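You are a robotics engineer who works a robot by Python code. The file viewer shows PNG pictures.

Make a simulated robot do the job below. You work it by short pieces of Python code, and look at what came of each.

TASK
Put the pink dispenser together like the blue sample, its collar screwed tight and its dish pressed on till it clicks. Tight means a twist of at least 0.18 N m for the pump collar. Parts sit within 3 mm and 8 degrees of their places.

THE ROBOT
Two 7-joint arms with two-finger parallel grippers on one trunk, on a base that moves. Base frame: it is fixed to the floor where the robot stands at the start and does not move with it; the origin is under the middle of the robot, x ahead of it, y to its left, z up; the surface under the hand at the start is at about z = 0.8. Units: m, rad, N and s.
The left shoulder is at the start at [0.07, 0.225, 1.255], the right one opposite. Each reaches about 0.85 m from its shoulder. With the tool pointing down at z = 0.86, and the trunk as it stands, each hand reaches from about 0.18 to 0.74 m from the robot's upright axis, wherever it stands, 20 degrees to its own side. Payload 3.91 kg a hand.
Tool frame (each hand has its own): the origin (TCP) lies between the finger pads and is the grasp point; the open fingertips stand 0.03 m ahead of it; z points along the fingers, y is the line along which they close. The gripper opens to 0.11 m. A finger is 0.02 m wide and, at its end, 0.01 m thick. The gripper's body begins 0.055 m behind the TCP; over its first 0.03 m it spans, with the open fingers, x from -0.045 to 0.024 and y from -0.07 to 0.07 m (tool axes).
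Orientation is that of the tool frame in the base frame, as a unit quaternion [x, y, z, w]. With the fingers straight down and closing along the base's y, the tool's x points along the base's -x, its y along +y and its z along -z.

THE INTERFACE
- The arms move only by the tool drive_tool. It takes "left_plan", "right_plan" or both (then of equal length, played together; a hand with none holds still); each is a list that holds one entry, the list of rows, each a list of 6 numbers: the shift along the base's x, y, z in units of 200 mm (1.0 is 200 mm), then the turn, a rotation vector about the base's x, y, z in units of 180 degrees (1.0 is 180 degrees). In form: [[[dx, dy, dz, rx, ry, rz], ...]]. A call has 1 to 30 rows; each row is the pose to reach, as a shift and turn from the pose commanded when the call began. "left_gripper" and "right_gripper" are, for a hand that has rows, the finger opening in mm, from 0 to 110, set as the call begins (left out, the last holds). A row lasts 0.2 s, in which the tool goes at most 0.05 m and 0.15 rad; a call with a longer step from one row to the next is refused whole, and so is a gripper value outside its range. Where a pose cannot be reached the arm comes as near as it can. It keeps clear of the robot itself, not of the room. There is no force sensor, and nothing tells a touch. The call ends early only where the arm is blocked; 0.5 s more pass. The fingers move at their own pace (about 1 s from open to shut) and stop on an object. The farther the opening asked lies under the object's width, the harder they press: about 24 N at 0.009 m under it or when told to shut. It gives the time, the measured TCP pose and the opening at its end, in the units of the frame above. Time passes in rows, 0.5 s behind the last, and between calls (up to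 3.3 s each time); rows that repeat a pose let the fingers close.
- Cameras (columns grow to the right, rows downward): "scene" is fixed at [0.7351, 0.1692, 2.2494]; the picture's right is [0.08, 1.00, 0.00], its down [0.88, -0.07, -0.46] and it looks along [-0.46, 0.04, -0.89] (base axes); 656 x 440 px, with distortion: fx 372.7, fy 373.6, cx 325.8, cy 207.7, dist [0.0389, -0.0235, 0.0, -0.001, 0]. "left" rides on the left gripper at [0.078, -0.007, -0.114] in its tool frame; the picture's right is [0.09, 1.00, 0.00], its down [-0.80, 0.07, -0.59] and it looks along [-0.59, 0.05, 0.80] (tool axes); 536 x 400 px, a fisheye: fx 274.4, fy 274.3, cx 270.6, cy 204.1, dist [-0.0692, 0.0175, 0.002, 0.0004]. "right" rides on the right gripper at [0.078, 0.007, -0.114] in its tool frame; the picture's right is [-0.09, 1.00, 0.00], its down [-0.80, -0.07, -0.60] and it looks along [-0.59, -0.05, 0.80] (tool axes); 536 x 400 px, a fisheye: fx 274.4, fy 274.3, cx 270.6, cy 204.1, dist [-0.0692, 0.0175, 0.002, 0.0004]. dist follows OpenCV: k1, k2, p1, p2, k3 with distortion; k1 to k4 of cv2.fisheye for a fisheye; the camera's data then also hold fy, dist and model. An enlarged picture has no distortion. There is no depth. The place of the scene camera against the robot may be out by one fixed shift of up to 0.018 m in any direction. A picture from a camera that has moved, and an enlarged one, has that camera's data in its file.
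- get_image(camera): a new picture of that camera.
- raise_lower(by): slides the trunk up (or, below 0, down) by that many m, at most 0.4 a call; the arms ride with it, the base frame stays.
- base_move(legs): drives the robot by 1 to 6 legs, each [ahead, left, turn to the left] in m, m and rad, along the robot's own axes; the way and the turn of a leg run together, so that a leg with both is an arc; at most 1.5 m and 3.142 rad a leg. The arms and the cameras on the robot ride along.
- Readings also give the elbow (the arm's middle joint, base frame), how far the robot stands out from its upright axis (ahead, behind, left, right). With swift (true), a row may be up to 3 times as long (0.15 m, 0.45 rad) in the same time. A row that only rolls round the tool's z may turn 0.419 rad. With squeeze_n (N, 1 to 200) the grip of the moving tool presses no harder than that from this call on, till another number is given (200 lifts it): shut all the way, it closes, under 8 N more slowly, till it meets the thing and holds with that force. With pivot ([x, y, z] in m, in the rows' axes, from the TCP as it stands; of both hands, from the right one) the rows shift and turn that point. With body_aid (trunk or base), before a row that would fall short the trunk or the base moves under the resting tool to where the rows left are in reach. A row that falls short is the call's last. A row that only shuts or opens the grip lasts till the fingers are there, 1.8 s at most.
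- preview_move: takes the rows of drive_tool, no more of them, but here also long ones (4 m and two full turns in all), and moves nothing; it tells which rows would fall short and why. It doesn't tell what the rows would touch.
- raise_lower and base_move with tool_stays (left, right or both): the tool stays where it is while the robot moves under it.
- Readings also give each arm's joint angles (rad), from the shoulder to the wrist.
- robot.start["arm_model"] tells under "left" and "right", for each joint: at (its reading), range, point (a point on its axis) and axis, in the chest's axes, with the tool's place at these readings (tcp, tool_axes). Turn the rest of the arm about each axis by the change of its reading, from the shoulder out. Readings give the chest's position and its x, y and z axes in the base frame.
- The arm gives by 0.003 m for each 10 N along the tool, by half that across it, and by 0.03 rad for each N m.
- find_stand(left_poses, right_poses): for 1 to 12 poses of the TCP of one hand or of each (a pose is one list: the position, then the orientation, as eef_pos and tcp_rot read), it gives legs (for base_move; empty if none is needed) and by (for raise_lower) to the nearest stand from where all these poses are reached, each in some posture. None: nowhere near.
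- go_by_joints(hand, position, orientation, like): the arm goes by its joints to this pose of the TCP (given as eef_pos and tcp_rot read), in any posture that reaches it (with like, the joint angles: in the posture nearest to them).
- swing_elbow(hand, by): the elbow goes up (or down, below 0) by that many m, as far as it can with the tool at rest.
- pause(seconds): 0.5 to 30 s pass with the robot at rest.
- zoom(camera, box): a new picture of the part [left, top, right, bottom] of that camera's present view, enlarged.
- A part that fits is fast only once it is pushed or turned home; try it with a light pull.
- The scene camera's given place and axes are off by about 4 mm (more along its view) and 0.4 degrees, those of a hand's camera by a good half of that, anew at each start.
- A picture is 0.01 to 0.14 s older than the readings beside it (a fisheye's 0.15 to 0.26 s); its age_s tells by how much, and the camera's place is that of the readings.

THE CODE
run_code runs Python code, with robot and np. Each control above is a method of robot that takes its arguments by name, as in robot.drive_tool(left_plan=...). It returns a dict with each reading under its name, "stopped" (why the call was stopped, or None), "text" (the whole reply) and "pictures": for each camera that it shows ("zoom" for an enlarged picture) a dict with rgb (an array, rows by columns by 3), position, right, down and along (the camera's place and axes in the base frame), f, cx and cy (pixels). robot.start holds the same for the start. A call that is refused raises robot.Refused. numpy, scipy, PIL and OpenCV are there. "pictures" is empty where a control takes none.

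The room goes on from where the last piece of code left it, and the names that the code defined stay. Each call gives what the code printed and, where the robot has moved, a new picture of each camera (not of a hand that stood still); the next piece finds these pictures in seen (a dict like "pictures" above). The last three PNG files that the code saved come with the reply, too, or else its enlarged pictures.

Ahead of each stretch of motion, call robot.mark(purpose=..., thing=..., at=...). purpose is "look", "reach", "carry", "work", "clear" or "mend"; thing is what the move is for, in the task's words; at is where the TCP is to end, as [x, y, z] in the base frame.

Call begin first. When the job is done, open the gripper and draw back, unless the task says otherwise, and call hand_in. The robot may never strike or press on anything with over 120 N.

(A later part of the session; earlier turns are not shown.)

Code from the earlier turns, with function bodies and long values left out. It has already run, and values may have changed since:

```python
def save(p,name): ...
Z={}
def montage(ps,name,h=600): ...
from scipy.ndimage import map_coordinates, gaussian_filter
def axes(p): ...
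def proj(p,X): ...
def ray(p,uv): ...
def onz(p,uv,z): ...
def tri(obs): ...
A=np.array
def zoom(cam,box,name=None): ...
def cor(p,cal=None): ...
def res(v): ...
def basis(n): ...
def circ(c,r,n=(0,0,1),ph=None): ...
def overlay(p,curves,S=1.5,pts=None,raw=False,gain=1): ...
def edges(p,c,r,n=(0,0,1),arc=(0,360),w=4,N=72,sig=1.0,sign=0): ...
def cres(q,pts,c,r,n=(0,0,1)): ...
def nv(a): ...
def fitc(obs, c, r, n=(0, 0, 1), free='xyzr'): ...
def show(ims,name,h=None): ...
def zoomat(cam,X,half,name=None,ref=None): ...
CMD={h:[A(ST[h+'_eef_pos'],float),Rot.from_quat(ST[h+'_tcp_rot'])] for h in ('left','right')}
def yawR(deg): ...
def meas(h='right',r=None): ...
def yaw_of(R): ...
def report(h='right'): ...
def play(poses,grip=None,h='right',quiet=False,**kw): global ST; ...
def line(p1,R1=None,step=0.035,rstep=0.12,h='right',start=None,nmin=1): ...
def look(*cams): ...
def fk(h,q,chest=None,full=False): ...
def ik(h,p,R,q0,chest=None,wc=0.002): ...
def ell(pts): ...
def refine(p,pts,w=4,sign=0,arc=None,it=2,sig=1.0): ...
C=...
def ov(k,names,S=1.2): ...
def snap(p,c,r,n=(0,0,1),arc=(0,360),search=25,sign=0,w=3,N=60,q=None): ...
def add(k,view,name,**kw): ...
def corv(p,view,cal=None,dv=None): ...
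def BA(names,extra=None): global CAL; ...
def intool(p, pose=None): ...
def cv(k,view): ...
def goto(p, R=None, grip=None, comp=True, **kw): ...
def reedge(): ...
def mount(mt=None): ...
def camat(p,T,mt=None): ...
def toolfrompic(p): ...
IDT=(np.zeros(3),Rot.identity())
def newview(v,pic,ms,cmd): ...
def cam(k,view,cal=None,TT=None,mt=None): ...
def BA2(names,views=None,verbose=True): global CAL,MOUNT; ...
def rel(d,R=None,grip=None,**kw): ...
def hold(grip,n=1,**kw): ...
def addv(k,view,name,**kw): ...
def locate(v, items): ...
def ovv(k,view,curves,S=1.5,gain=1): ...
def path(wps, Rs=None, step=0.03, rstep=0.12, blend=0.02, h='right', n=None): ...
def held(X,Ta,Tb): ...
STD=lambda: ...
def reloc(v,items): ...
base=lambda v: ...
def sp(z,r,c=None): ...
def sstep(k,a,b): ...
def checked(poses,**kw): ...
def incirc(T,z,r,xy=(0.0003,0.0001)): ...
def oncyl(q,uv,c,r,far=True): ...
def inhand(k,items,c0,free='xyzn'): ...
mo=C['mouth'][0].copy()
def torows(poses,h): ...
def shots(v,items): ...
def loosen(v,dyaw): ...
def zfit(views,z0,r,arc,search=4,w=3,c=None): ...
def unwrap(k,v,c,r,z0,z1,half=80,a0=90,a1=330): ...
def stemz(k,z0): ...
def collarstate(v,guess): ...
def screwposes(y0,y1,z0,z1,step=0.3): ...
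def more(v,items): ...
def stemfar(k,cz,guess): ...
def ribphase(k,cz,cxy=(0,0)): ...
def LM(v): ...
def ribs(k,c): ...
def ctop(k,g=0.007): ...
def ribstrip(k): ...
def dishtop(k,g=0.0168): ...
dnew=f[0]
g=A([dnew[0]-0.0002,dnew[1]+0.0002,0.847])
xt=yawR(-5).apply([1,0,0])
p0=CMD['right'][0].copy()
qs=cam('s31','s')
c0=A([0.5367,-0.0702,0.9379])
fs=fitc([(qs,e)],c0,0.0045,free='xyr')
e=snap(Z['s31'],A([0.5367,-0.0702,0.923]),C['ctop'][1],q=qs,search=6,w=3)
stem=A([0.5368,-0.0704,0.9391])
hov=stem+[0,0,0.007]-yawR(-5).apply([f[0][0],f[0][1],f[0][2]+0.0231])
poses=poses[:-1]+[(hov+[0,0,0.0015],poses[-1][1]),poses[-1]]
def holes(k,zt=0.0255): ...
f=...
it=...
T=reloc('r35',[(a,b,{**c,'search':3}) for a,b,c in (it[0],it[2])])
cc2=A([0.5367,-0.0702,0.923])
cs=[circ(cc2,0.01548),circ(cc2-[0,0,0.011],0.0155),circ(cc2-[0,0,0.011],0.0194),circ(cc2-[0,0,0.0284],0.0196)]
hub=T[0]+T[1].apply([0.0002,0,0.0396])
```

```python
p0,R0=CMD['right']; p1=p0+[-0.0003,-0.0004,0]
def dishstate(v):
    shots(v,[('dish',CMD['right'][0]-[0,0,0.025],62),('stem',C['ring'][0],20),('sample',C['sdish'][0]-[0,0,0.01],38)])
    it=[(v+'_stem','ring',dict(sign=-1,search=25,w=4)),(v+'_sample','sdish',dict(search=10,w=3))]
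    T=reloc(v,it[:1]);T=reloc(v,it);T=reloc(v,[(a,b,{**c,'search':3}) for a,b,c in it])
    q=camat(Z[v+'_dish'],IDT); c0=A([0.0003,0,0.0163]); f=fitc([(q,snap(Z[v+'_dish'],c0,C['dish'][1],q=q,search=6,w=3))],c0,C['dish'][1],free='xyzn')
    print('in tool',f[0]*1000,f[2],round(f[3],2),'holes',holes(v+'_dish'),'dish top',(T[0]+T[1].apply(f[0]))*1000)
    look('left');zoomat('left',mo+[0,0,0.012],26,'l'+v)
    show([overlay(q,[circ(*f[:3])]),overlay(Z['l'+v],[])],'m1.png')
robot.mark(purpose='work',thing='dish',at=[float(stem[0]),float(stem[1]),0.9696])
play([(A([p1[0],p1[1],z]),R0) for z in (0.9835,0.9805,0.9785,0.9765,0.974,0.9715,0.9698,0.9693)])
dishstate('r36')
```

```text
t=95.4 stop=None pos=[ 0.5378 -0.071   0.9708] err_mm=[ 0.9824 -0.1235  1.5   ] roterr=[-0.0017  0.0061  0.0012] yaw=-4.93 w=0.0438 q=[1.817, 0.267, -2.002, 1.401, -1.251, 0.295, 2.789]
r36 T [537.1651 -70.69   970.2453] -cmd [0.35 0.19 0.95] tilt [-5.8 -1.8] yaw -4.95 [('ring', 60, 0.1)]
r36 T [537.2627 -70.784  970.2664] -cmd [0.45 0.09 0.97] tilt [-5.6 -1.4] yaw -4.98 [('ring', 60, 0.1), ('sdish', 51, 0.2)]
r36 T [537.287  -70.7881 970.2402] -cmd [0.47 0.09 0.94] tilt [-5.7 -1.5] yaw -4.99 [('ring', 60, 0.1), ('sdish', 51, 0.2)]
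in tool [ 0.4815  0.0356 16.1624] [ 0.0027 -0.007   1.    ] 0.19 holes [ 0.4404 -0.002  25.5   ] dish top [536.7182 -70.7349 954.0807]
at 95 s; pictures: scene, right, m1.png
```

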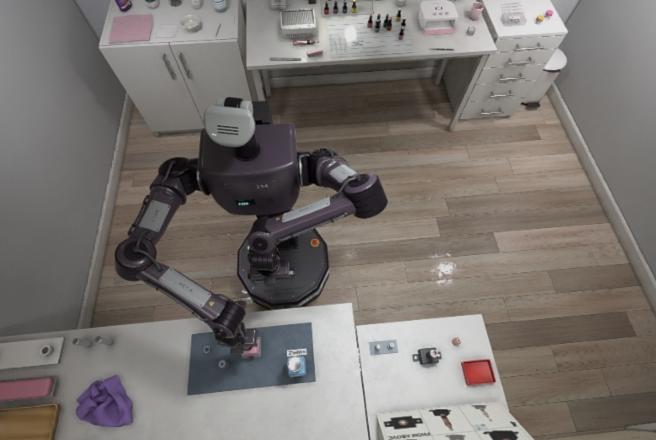

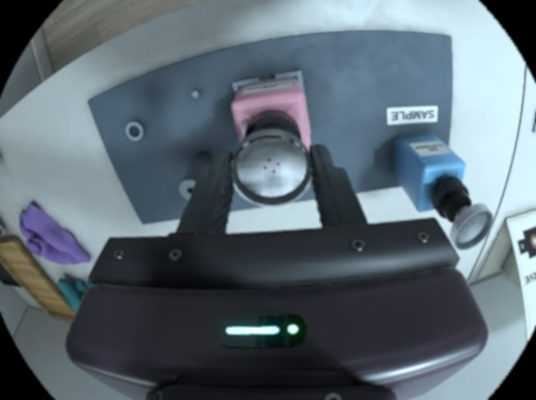

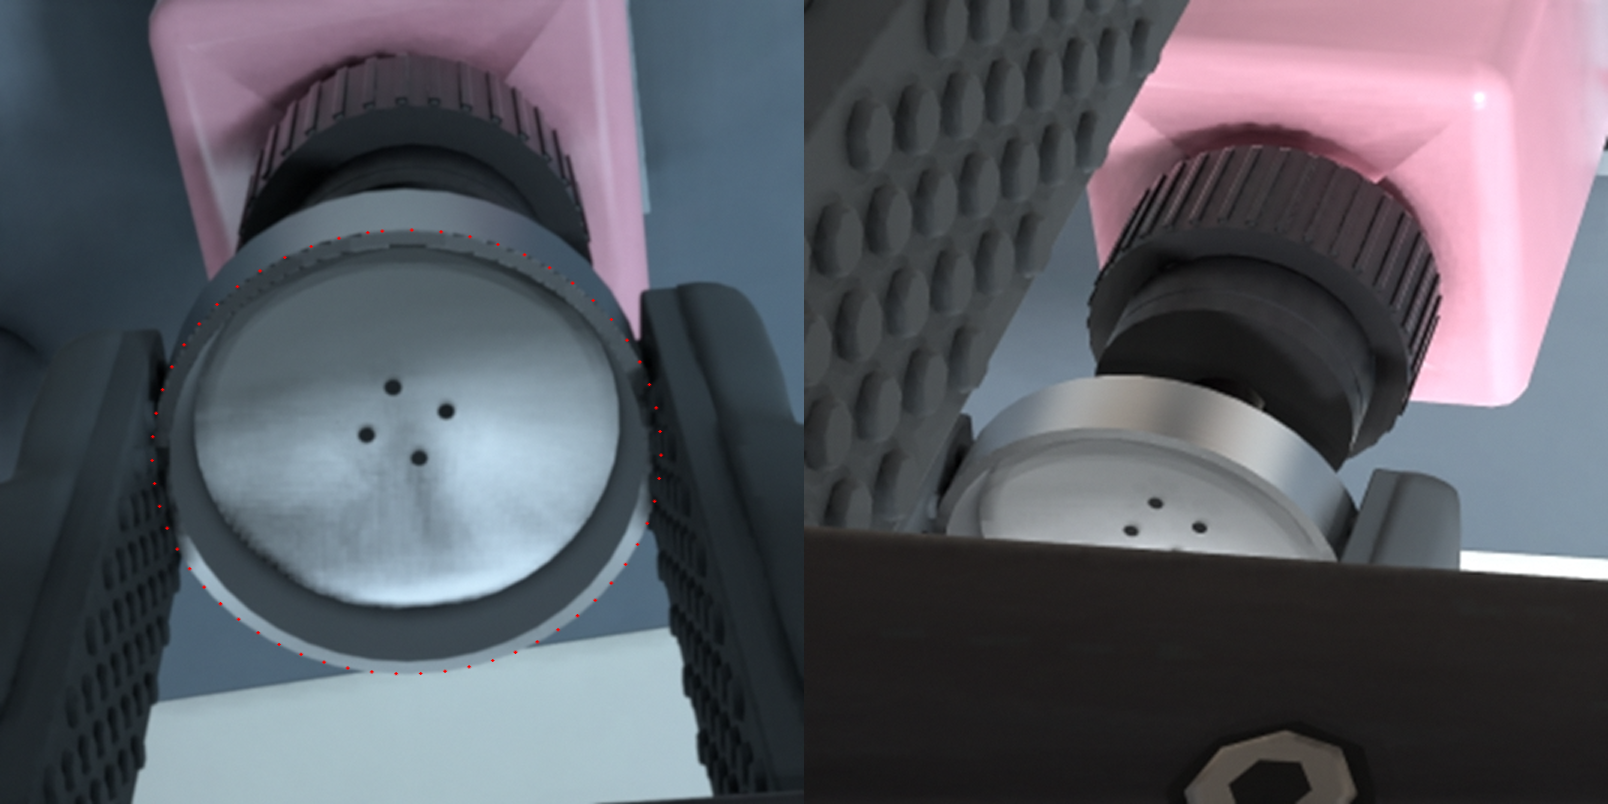

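```python
p1,R0=CMD['right']
play([(A([p1[0],p1[1],z]),R0) for z in (0.9678,0.966,0.9642,0.9628,0.962)])
dishstate('r37')
```

```text
t=96.5 stop=None pos=[ 0.5379 -0.0714  0.9701] err_mm=[ 1.0824 -0.5235  8.1   ] roterr=[0.0002 0.004  0.0012] yaw=-4.93 w=0.0438 q=[1.81, 0.264, -2.002, 1.391, -1.248, 0.293, 2.784]
r37 T [537.4184 -70.7903 968.7399] -cmd [0.6  0.09 6.74] tilt [-4.1  0.5] yaw -4.96 [('ring', 60, 0.1)]
r37 T [537.3902 -70.6625 969.0667] -cmd [0.57 0.21 7.07] tilt [-4.   0.9] yaw -4.98 [('ring', 60, 0.1), ('sdish', 50, 0.2)]
r37 T [537.3959 -70.6593 969.0508] -cmd [0.58 0.22 7.05] tilt [-4.   0.8] yaw -4.99 [('ring', 60, 0.0), ('sdish', 50, 0.2)]
in tool [ 0.3144  0.0867 16.3943] [-0.0043 -0.0079  1.    ] 0.22 holes [ 0.4013  0.0237 25.5   ] dish top [537.0248 -70.5325 952.658 ]
at 97 s; pictures: scene, m1.png
```

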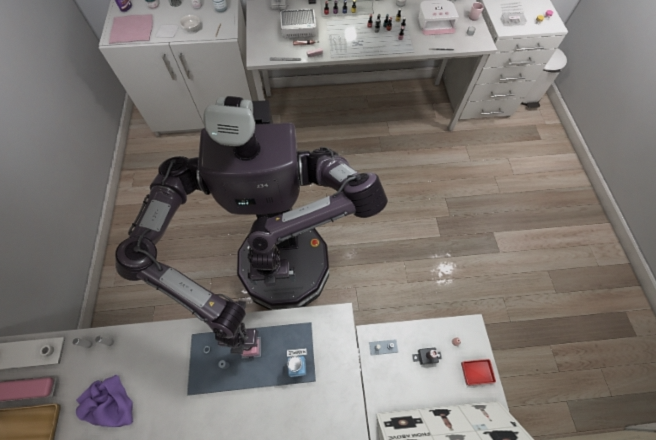

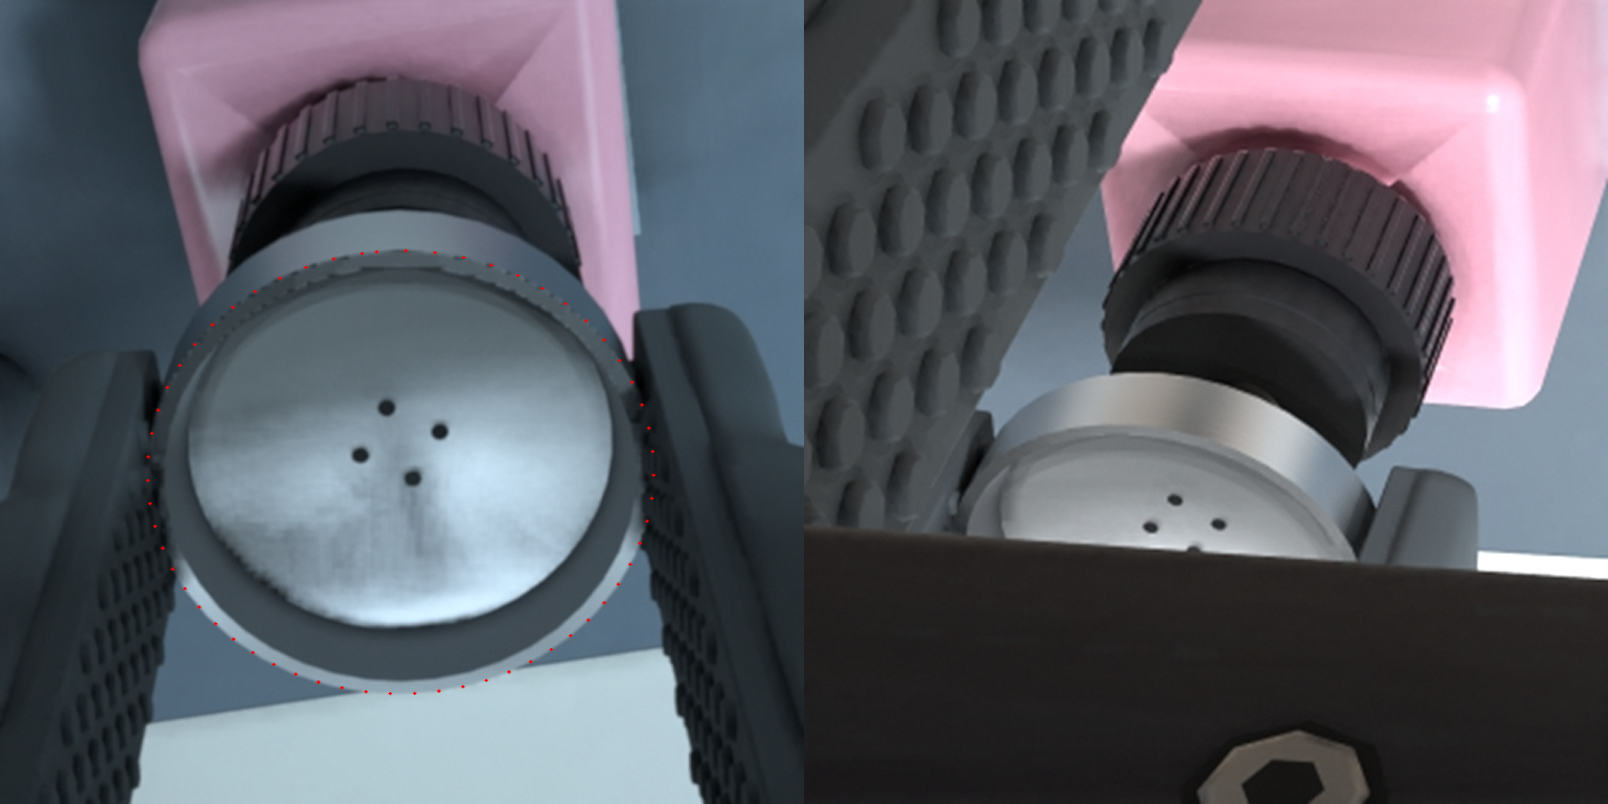

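```python
p1,R0=CMD['right']
play([(A([p1[0],p1[1],z]),R0) for z in (0.965,0.9685,0.971,0.9728,0.9733)])
dishstate('r38')
def collarz(v,z0):
    k=v+'_dish'; q=cam(k,v); c0=A([0.5367,-0.0702,z0-0.011]); e=snap(Z[k],c0,0.0194,q=q,arc=(120,230),search=4,w=3); return e
cs=[circ(cc2-[0,0,0.011],0.0155),circ(cc2-[0,0,0.011],0.0194),circ(cc2-[0,0,0.0284],0.0196)]
zoomat('left',mo-[0,0,0.06],40,'l38b')
show([ovv('r37_dish','r37',cs,gain=1.5),ovv('r38_dish','r38',cs,gain=1.5)],'m2.png');show([Z['l22b'],Z['l38b']],'m3.png',700)
```

```text
t=97.6 stop=None pos=[ 0.5366 -0.0701  0.9725] err_mm=[-0.2176  0.7765 -0.8   ] roterr=[-0.0001 -0.002   0.0012] yaw=-4.93 w=0.0438 q=[1.819, 0.274, -1.993, 1.41, -1.257, 0.286, 2.791]
r38 T [536.7187 -70.3852 971.9164] -cmd [-0.1   0.49 -1.38] tilt [1.7 1.1] yaw -4.96 [('ring', 60, 0.3)]
r38 T [537.214  -70.895  970.7467] -cmd [ 0.4  -0.02 -2.55] tilt [1.3 0.2] yaw -5.03 [('ring', 60, 0.1), ('sdish', 47, 0.1)]
r38 T [537.2348 -70.8702 970.7243] -cmd [ 0.42  0.01 -2.58] tilt [1.3 0. ] yaw -5.03 [('ring', 60, 0.0), ('sdish', 52, 0.1)]
in tool [ 0.4577  0.0582 16.1651] [-0.0001 -0.0065  1.    ] 0.2 holes [ 0.4107  0.0264 25.5   ] dish top [536.8047 -70.7717 954.5586]
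at 98 s; pictures: scene, right, m1.png, m2.png, m3.png
```

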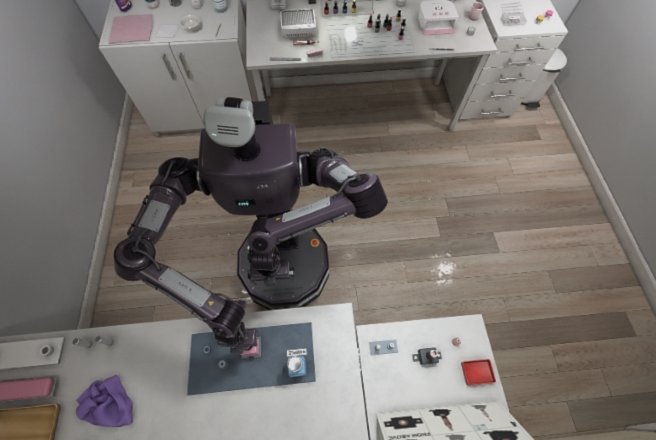

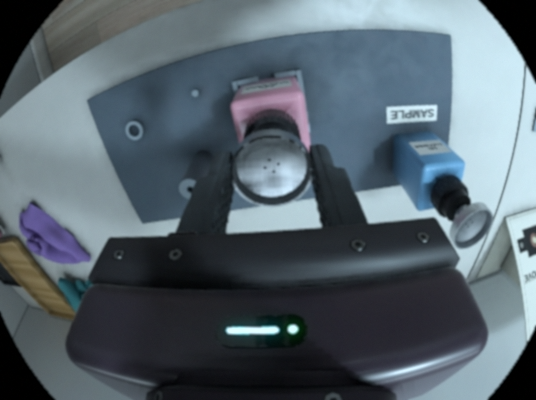

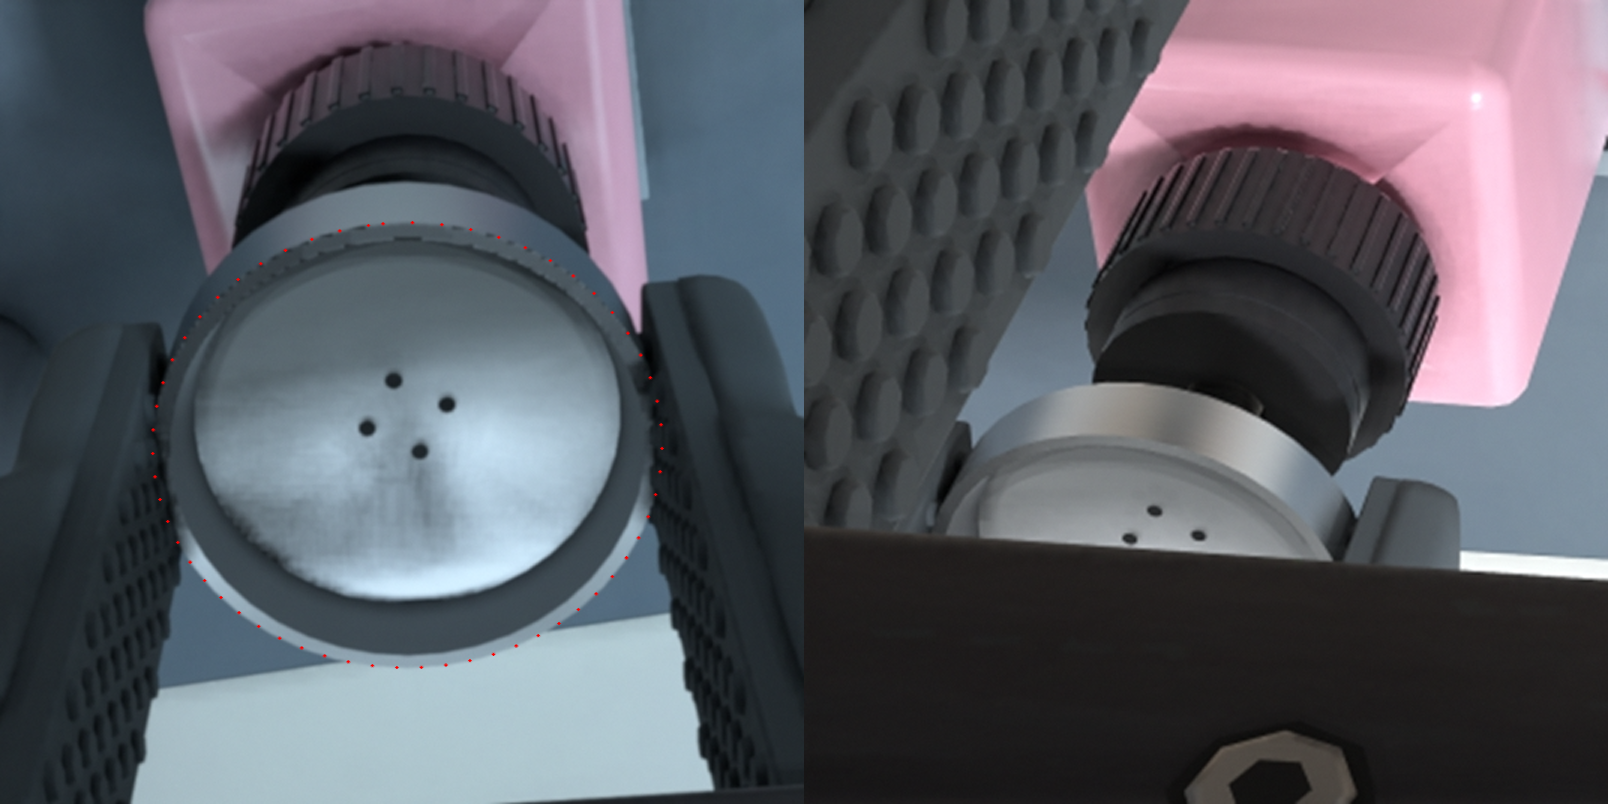

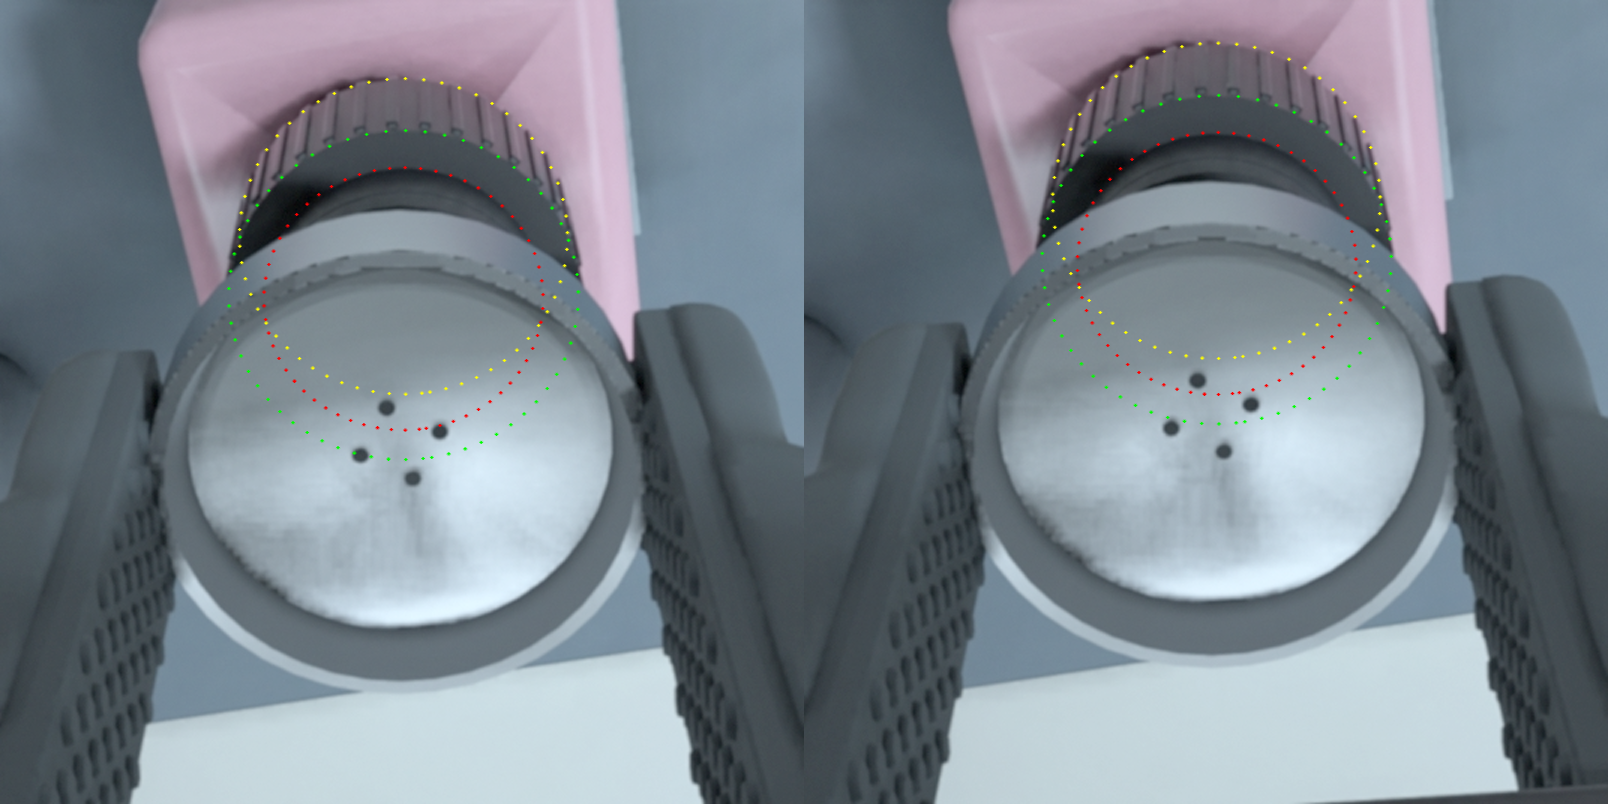

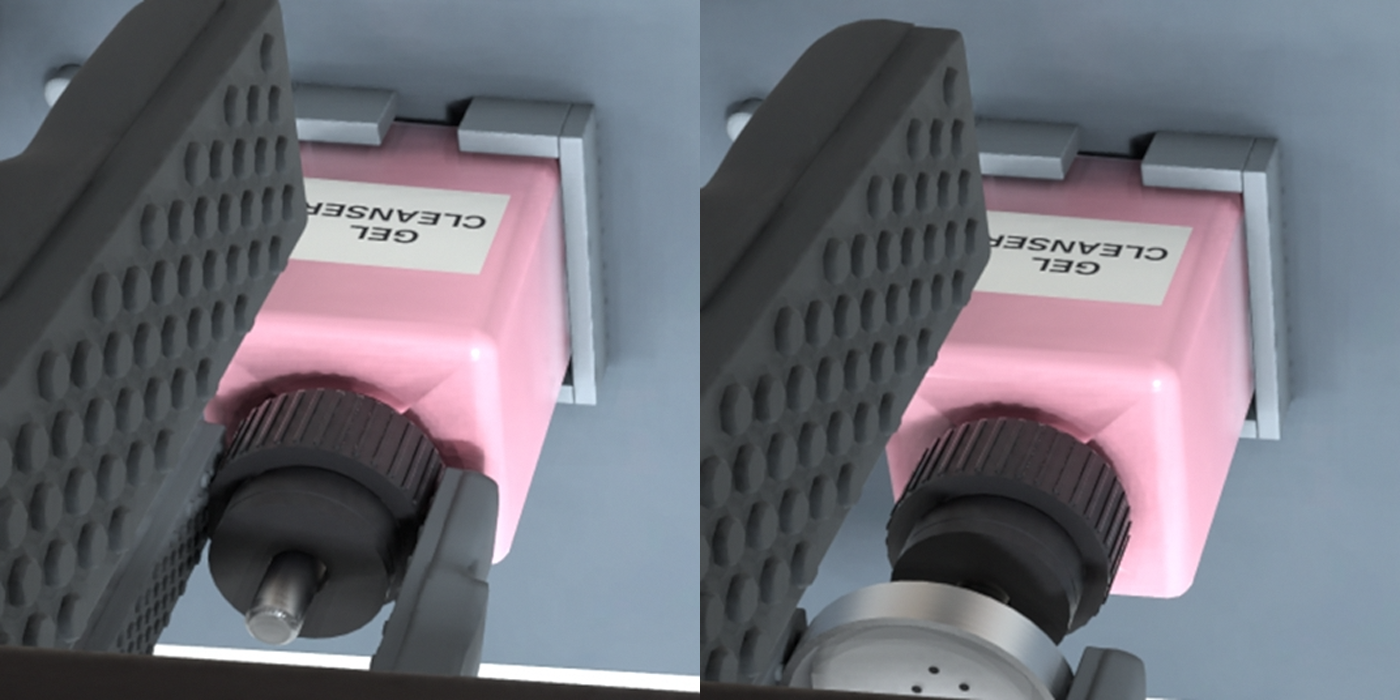

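```python
play([(A([p1[0],p1[1],z]),R0) for z in (0.9755,0.978,0.980,0.9813,0.9817,0.9818)])
dishstate('r39')
zoomat('left',mo-[0,0,0.06],40,'l39b')
show([ovv('r38_dish','r38',cs,gain=1.5),ovv('r39_dish','r39',cs,gain=1.5)],'m2.png');show([Z['l38b'],Z['l39b']],'m3.png',700)
```

```text
t=98.9 stop=None pos=[ 0.5365 -0.0706  0.9807] err_mm=[-0.3176  0.2765 -1.1   ] roterr=[-0.0001 -0.002   0.0012] yaw=-4.93 w=0.0438 q=[1.831, 0.278, -1.984, 1.415, -1.269, 0.295, 2.791]
r39 T [536.9899 -70.7773 981.048 ] -cmd [ 0.17  0.1  -0.75] tilt [1.4 0.6] yaw -4.96 [('ring', 60, 0.1)]
r39 T [537.1267 -70.9912 980.563 ] -cmd [ 0.31 -0.11 -1.24] tilt [1.3 0.3] yaw -4.97 [('ring', 60, 0.1), ('sdish', 55, 0.1)]
r39 T [537.1273 -70.9937 980.5631] -cmd [ 0.31 -0.12 -1.24] tilt [1.3 0.3] yaw -4.97 [('ring', 60, 0.0), ('sdish', 56, 0.1)]
in tool [ 0.3964  0.051  16.3356] [ 0.0003 -0.0074  1.    ] 0.2 holes [ 0.4506  0.0054 25.5   ] dish top [536.7576 -70.9037 964.227 ]
at 99 s; pictures: scene, right, m1.png, m2.png, m3.png
```

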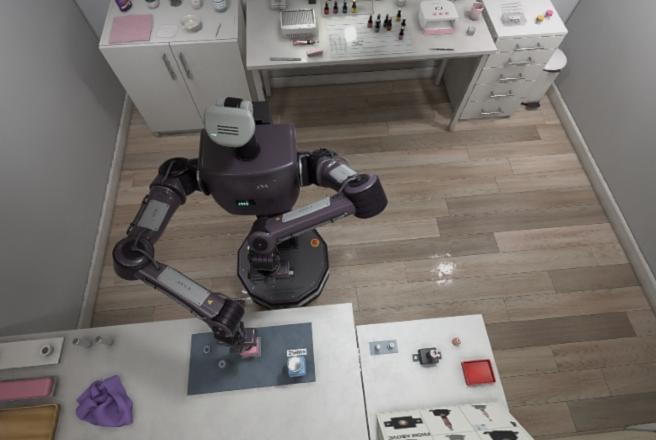

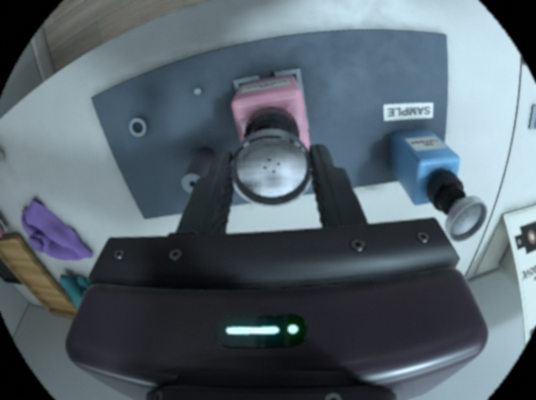

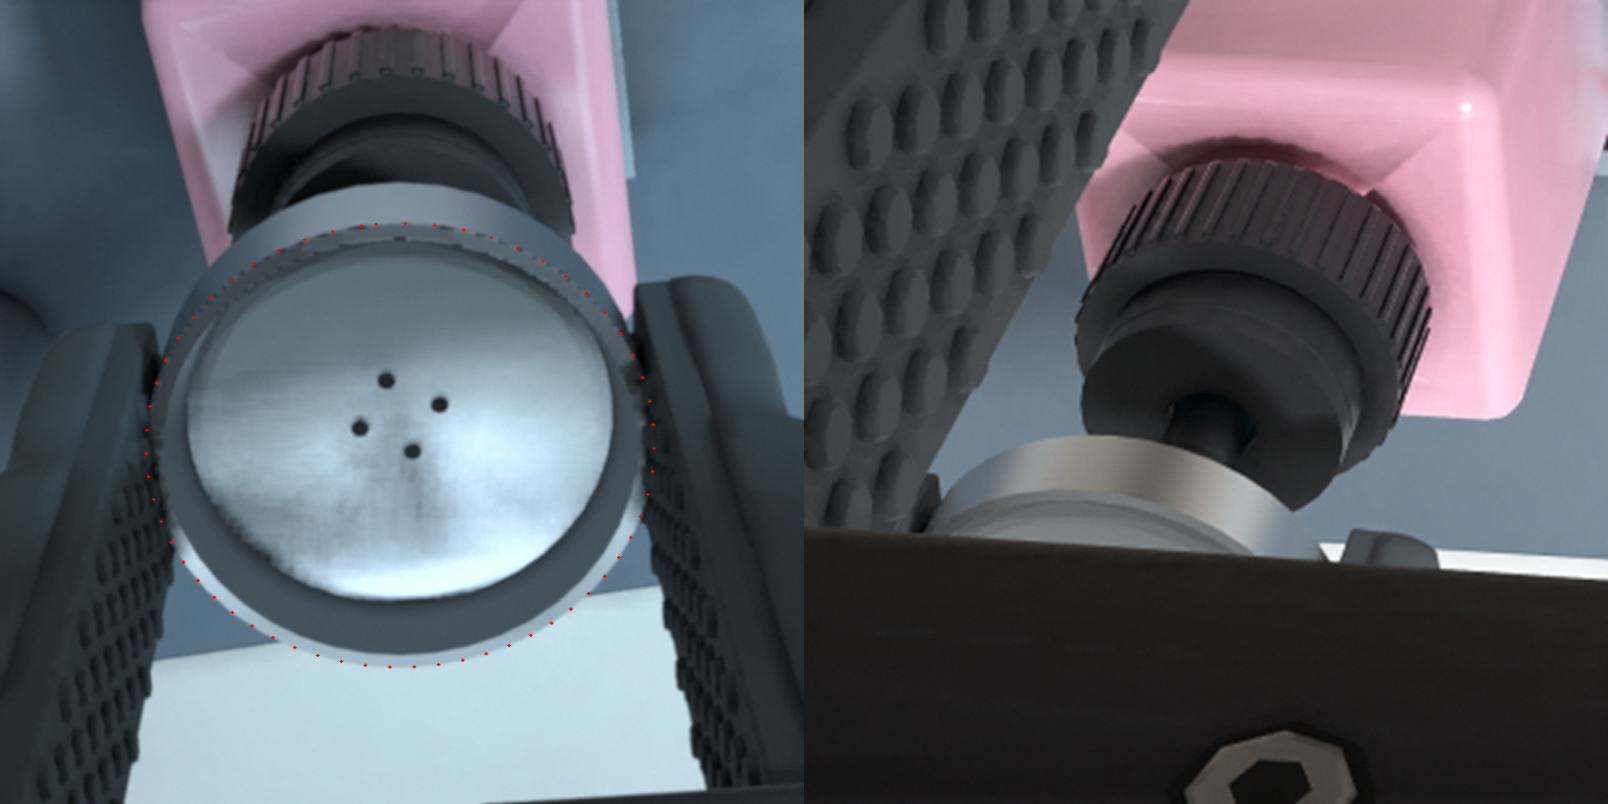

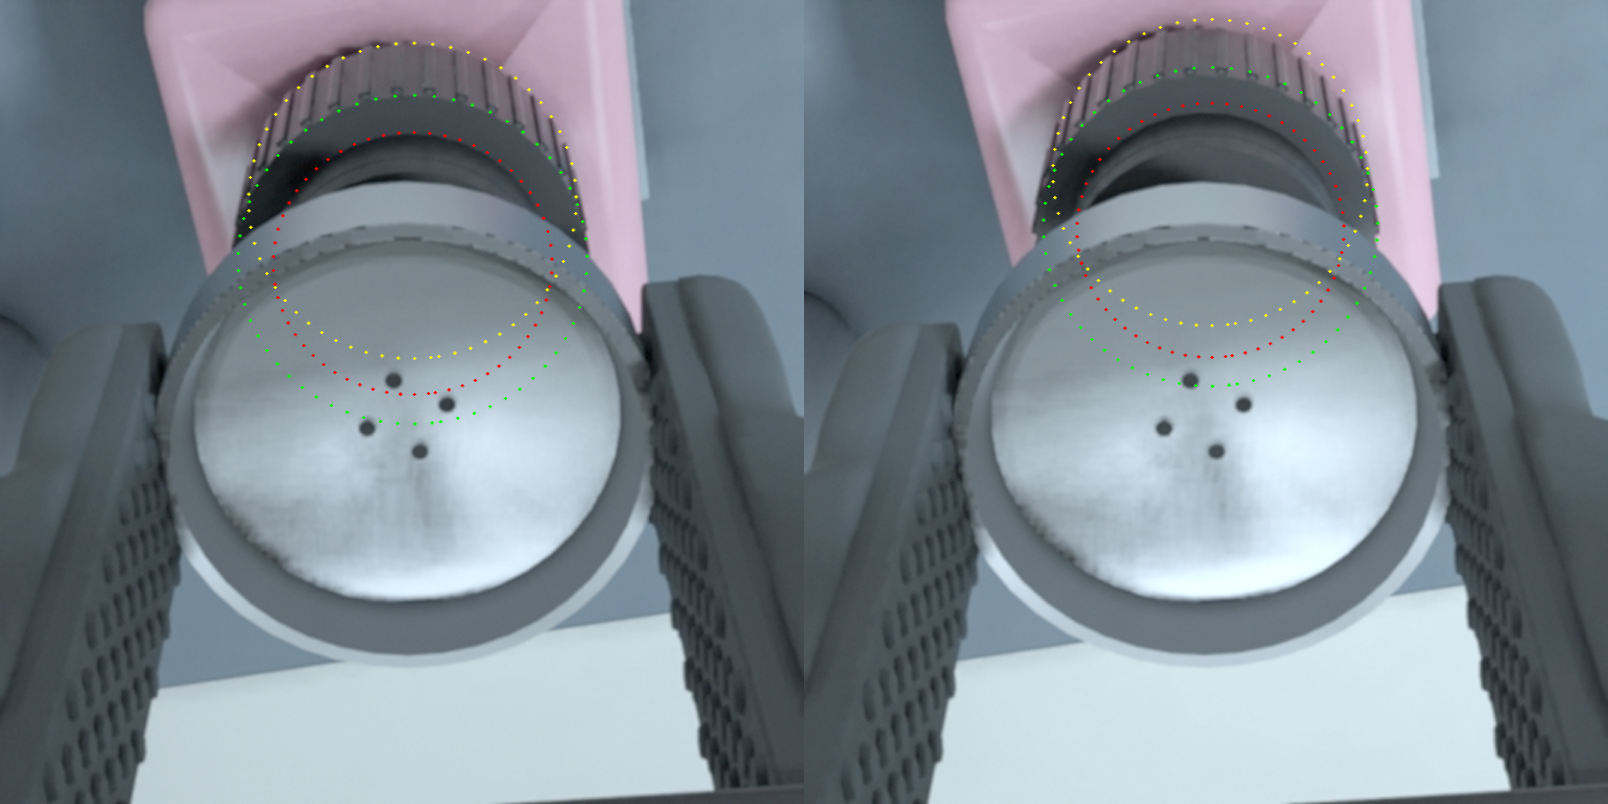

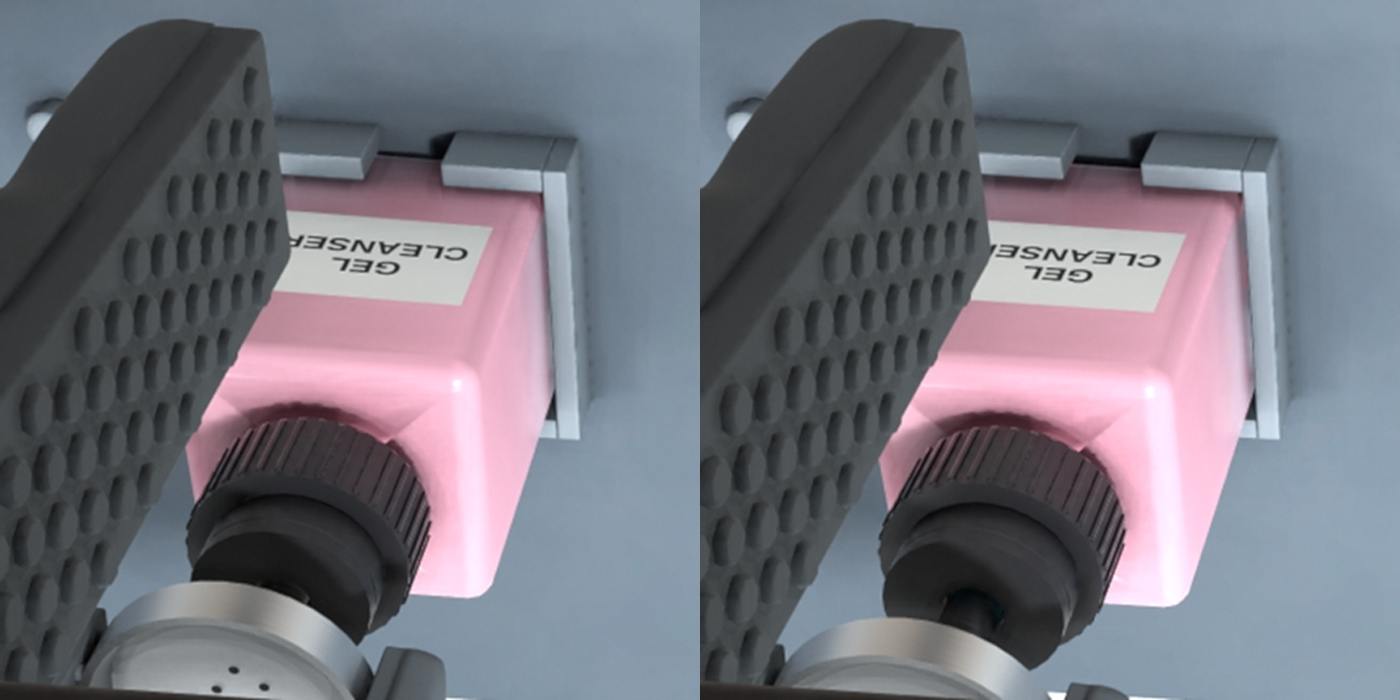

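```python
robot.mark(purpose='work',thing='dish',at=[float(stem[0]),float(stem[1]),0.969])
play([(A([p1[0],p1[1],z]),R0) for z in (0.9802,0.978,0.975,0.972,0.9695,0.968,0.9678)])
end=A([0.50,-0.17,1.08])
robot.mark(purpose='clear',thing='dish',at=list(map(float,end)))
hold(76)
p0=CMD['right'][0].copy()
poses=[(p0+[0,0,z],R0) for z in (0.004,0.014,0.028)]
sv=list(CMD['right']); CMD['right']=list(poses[-1]); poses+=path([p0+[0,0,0.075],end],blend=0.03,step=0.025); CMD['right']=sv
poses=poses[:-1]+[(end*0.8+poses[-2][0]*0.2,R0),poses[-1]]
checked(poses,grip=110)
shots('r40',[('pink',A([0.5367,-0.0702,0.93]),30),('stem',C['ring'][0],18),('sample',C['sdish'][0]-[0,0,0.025],24),('stand',C['shole'][0],18)])
look('left','scene');zoomat('left',mo+[0,0,0.012],28,'l40');zoom('scene',[180,310,325,405],'s40');zoomat('scene',mo+[0,0,0.04],16,'s40b')
show([Z['r40_pink'],Z['r40_sample'],Z['l40']],'m1.png',650);show([Z['zs'],Z['s40']],'m2.png',600)
```

```text
t=100.4 stop=None pos=[ 0.537  -0.0708  0.9685] err_mm=[0.1824 0.0765 0.7   ] roterr=[-0.0002 -0.004  -0.0028] yaw=-5.16 w=0.0438 q=[1.808, 0.274, -1.99, 1.408, -1.255, 0.274, 2.791]
t=101.4 stop=None pos=[ 0.5371 -0.0701  0.9678] err_mm=[0.2824 0.7765 0.    ] roterr=[-0.0002 -0.004  -0.0028] yaw=-5.16 w=0.0755 q=[1.805, 0.274, -1.991, 1.408, -1.251, 0.272, 2.791]
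t=104.8 stop=None pos=[ 0.5002 -0.1706  1.0809] err_mm=[ 0.2 -0.6  0.9] roterr=[-0.0001 -0.002  -0.0028] yaw=-5.16 w=0.1098 q=[2.185, 0.574, -2.105, 1.73, -1.318, 0.468, 2.738]
at 105 s; pictures: scene, right, m1.png, m2.png
```

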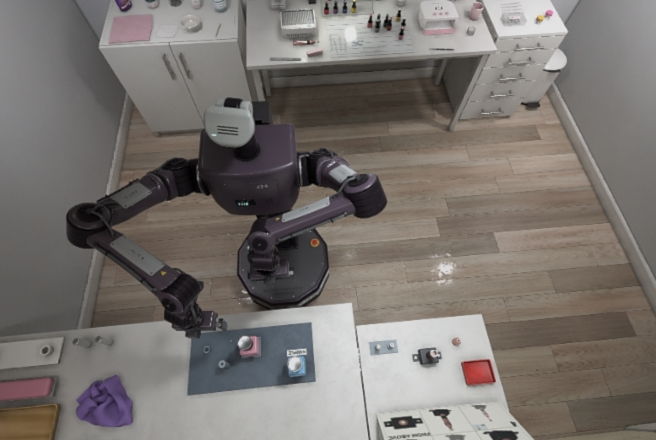

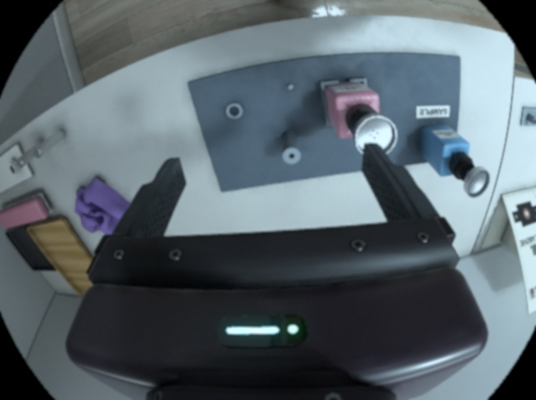

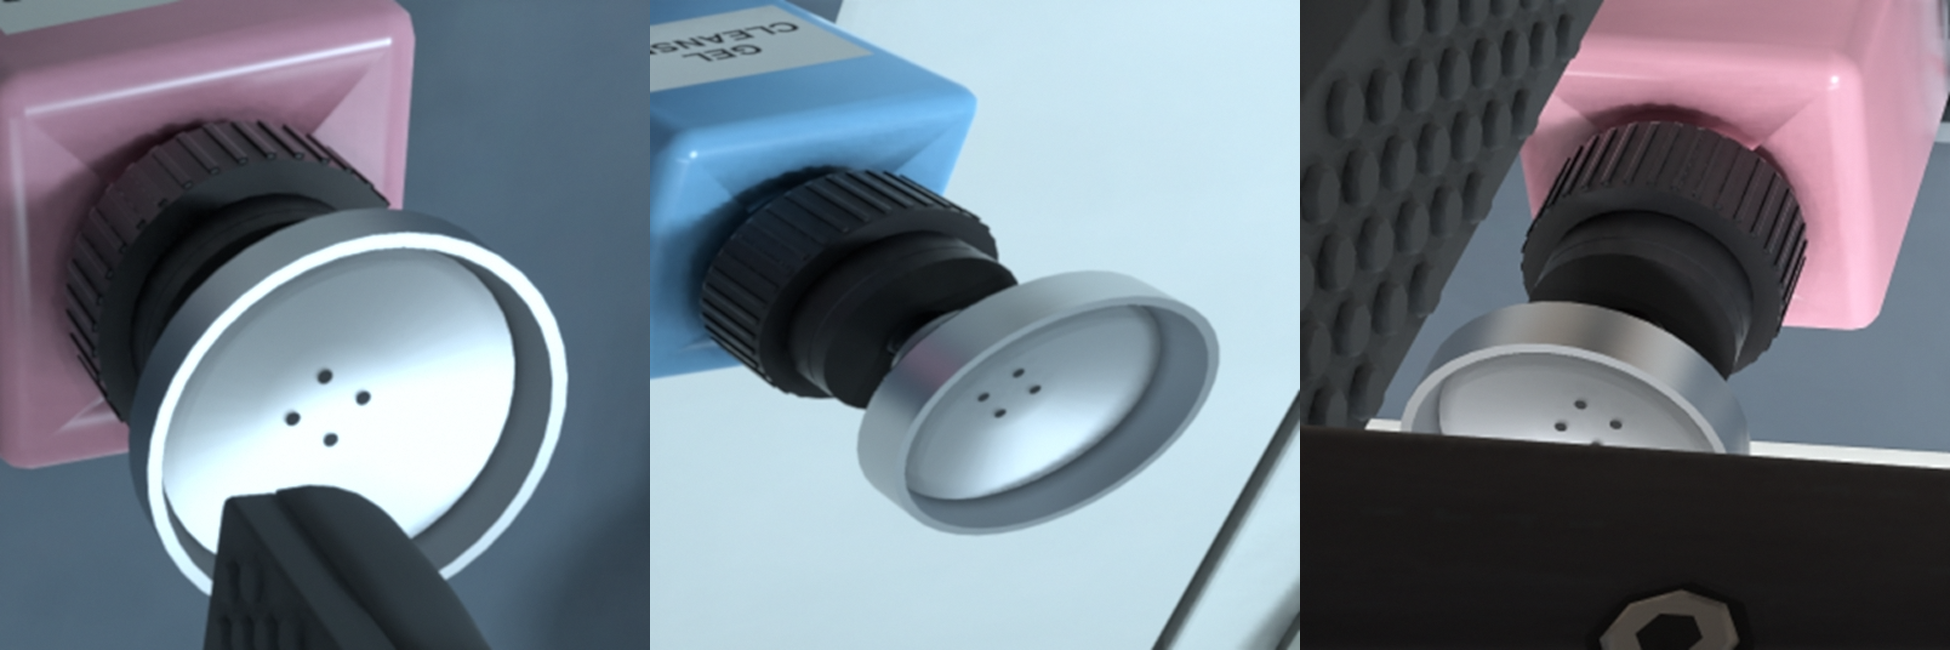

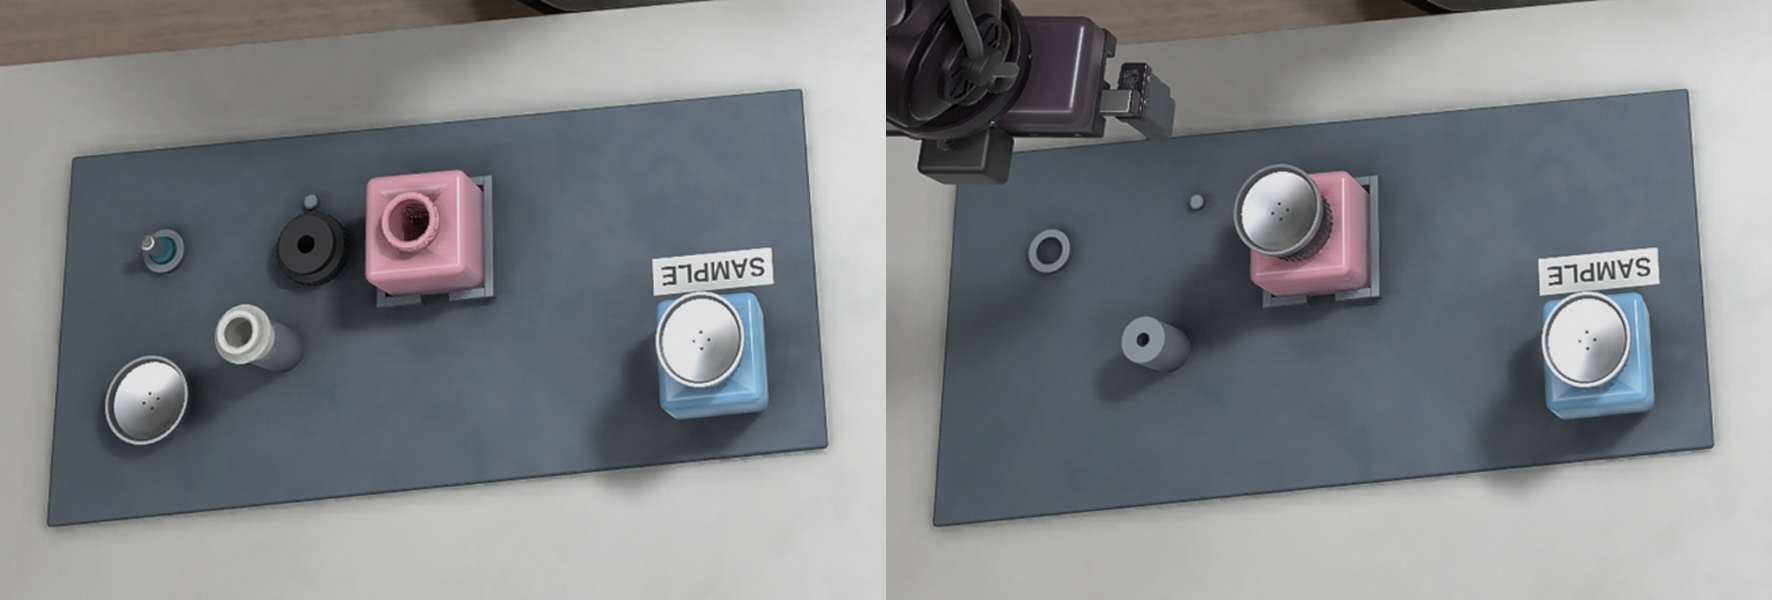

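```python
it=[('r40_stem','ring',dict(sign=-1,search=35,w=4)),('r40_stand','shole',dict(sign=1,search=35,w=3)),('r40_sample','sdish',dict(search=10,w=3))]
T=reloc('r40',it[:2]);T=reloc('r40',it);T=reloc('r40',[(a,b,{**c,'search':3}) for a,b,c in it])
q=cam('r40_pink','r40');qs=cam('s40b','s');c0=A([0.5368,-0.0706,0.953])
e=snap(Z['r40_pink'],c0,C['dish'][1],q=q,search=12,w=4,sign=-1,arc=(40,330));es=snap(Z['s40b'],c0,C['dish'][1],q=qs,search=6,w=3)
f=fitc([(q,e),(qs,es)],c0,C['dish'][1],free='xyzn');print('pink dish',f,'sample',C['sdish'][0])
print('pink collar shoulder',zfit([('r40_pink','r40')],0.912,0.0194,50,4,c=A([0.5366,-0.0703,0.91])),'sample',zfit([('r40_sample','r40')],0.9128,0.0194,60,4))
show([overlay(q,[circ(*f[:3])]),overlay(qs,[circ(*f[:3])])],'m1.png',650)
```

```text
r40 T [ 499.6507 -170.4972 1079.3806] -cmd [-0.35 -0.5  -0.62] tilt [ 1.3 -0.8] yaw -5.03 [('ring', 60, 0.1), ('shole', 60, 0.1)]
r40 T [ 499.4737 -170.6585 1079.5227] -cmd [-0.53 -0.66 -0.48] tilt [ 1.7 -0.3] yaw -4.99 [('ring', 60, 0.1), ('shole', 60, 0.1), ('sdish', 57, 0.2)]
r40 T [ 499.4738 -170.6586 1079.5179] -cmd [-0.53 -0.66 -0.48] tilt [ 1.7 -0.3] yaw -4.99 [('ring', 60, 0.2), ('shole', 60, 0.2), ('sdish', 57, 0.2)]
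pink dish (array([ 0.5371, -0.0711,  0.9528]), np.float64(0.023006207185012898), array([ 0.0002, -0.0021,  1.    ]), np.float64(0.1273131382171218)) sample [0.6149 0.0905 0.9533]
pink collar shoulder [('r40_pink', np.float64(912.62), np.float64(1.2))] sample [('r40_sample', np.float64(912.74), np.float64(0.16))]
at 105 s; pictures: m1.png
```

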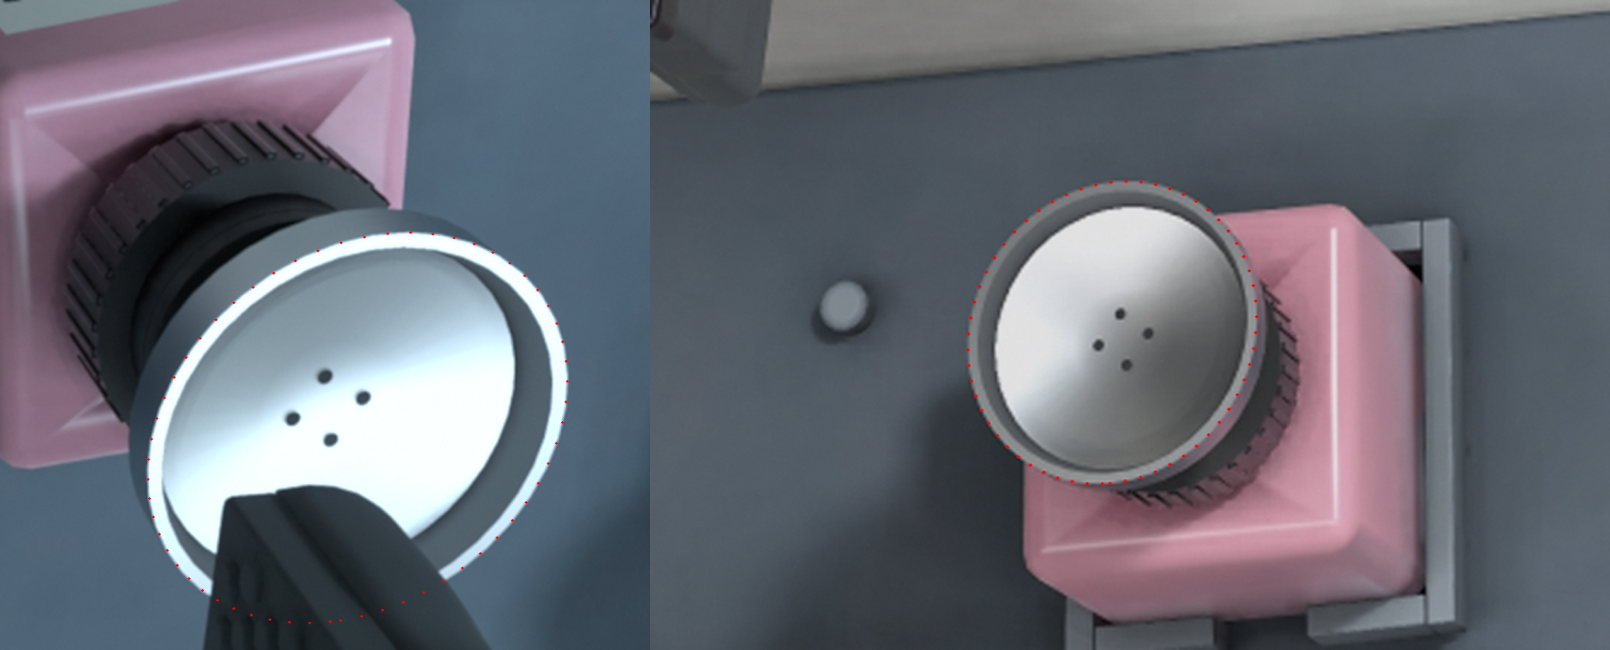

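Request:
hand_in()

```text
Handed in.
```

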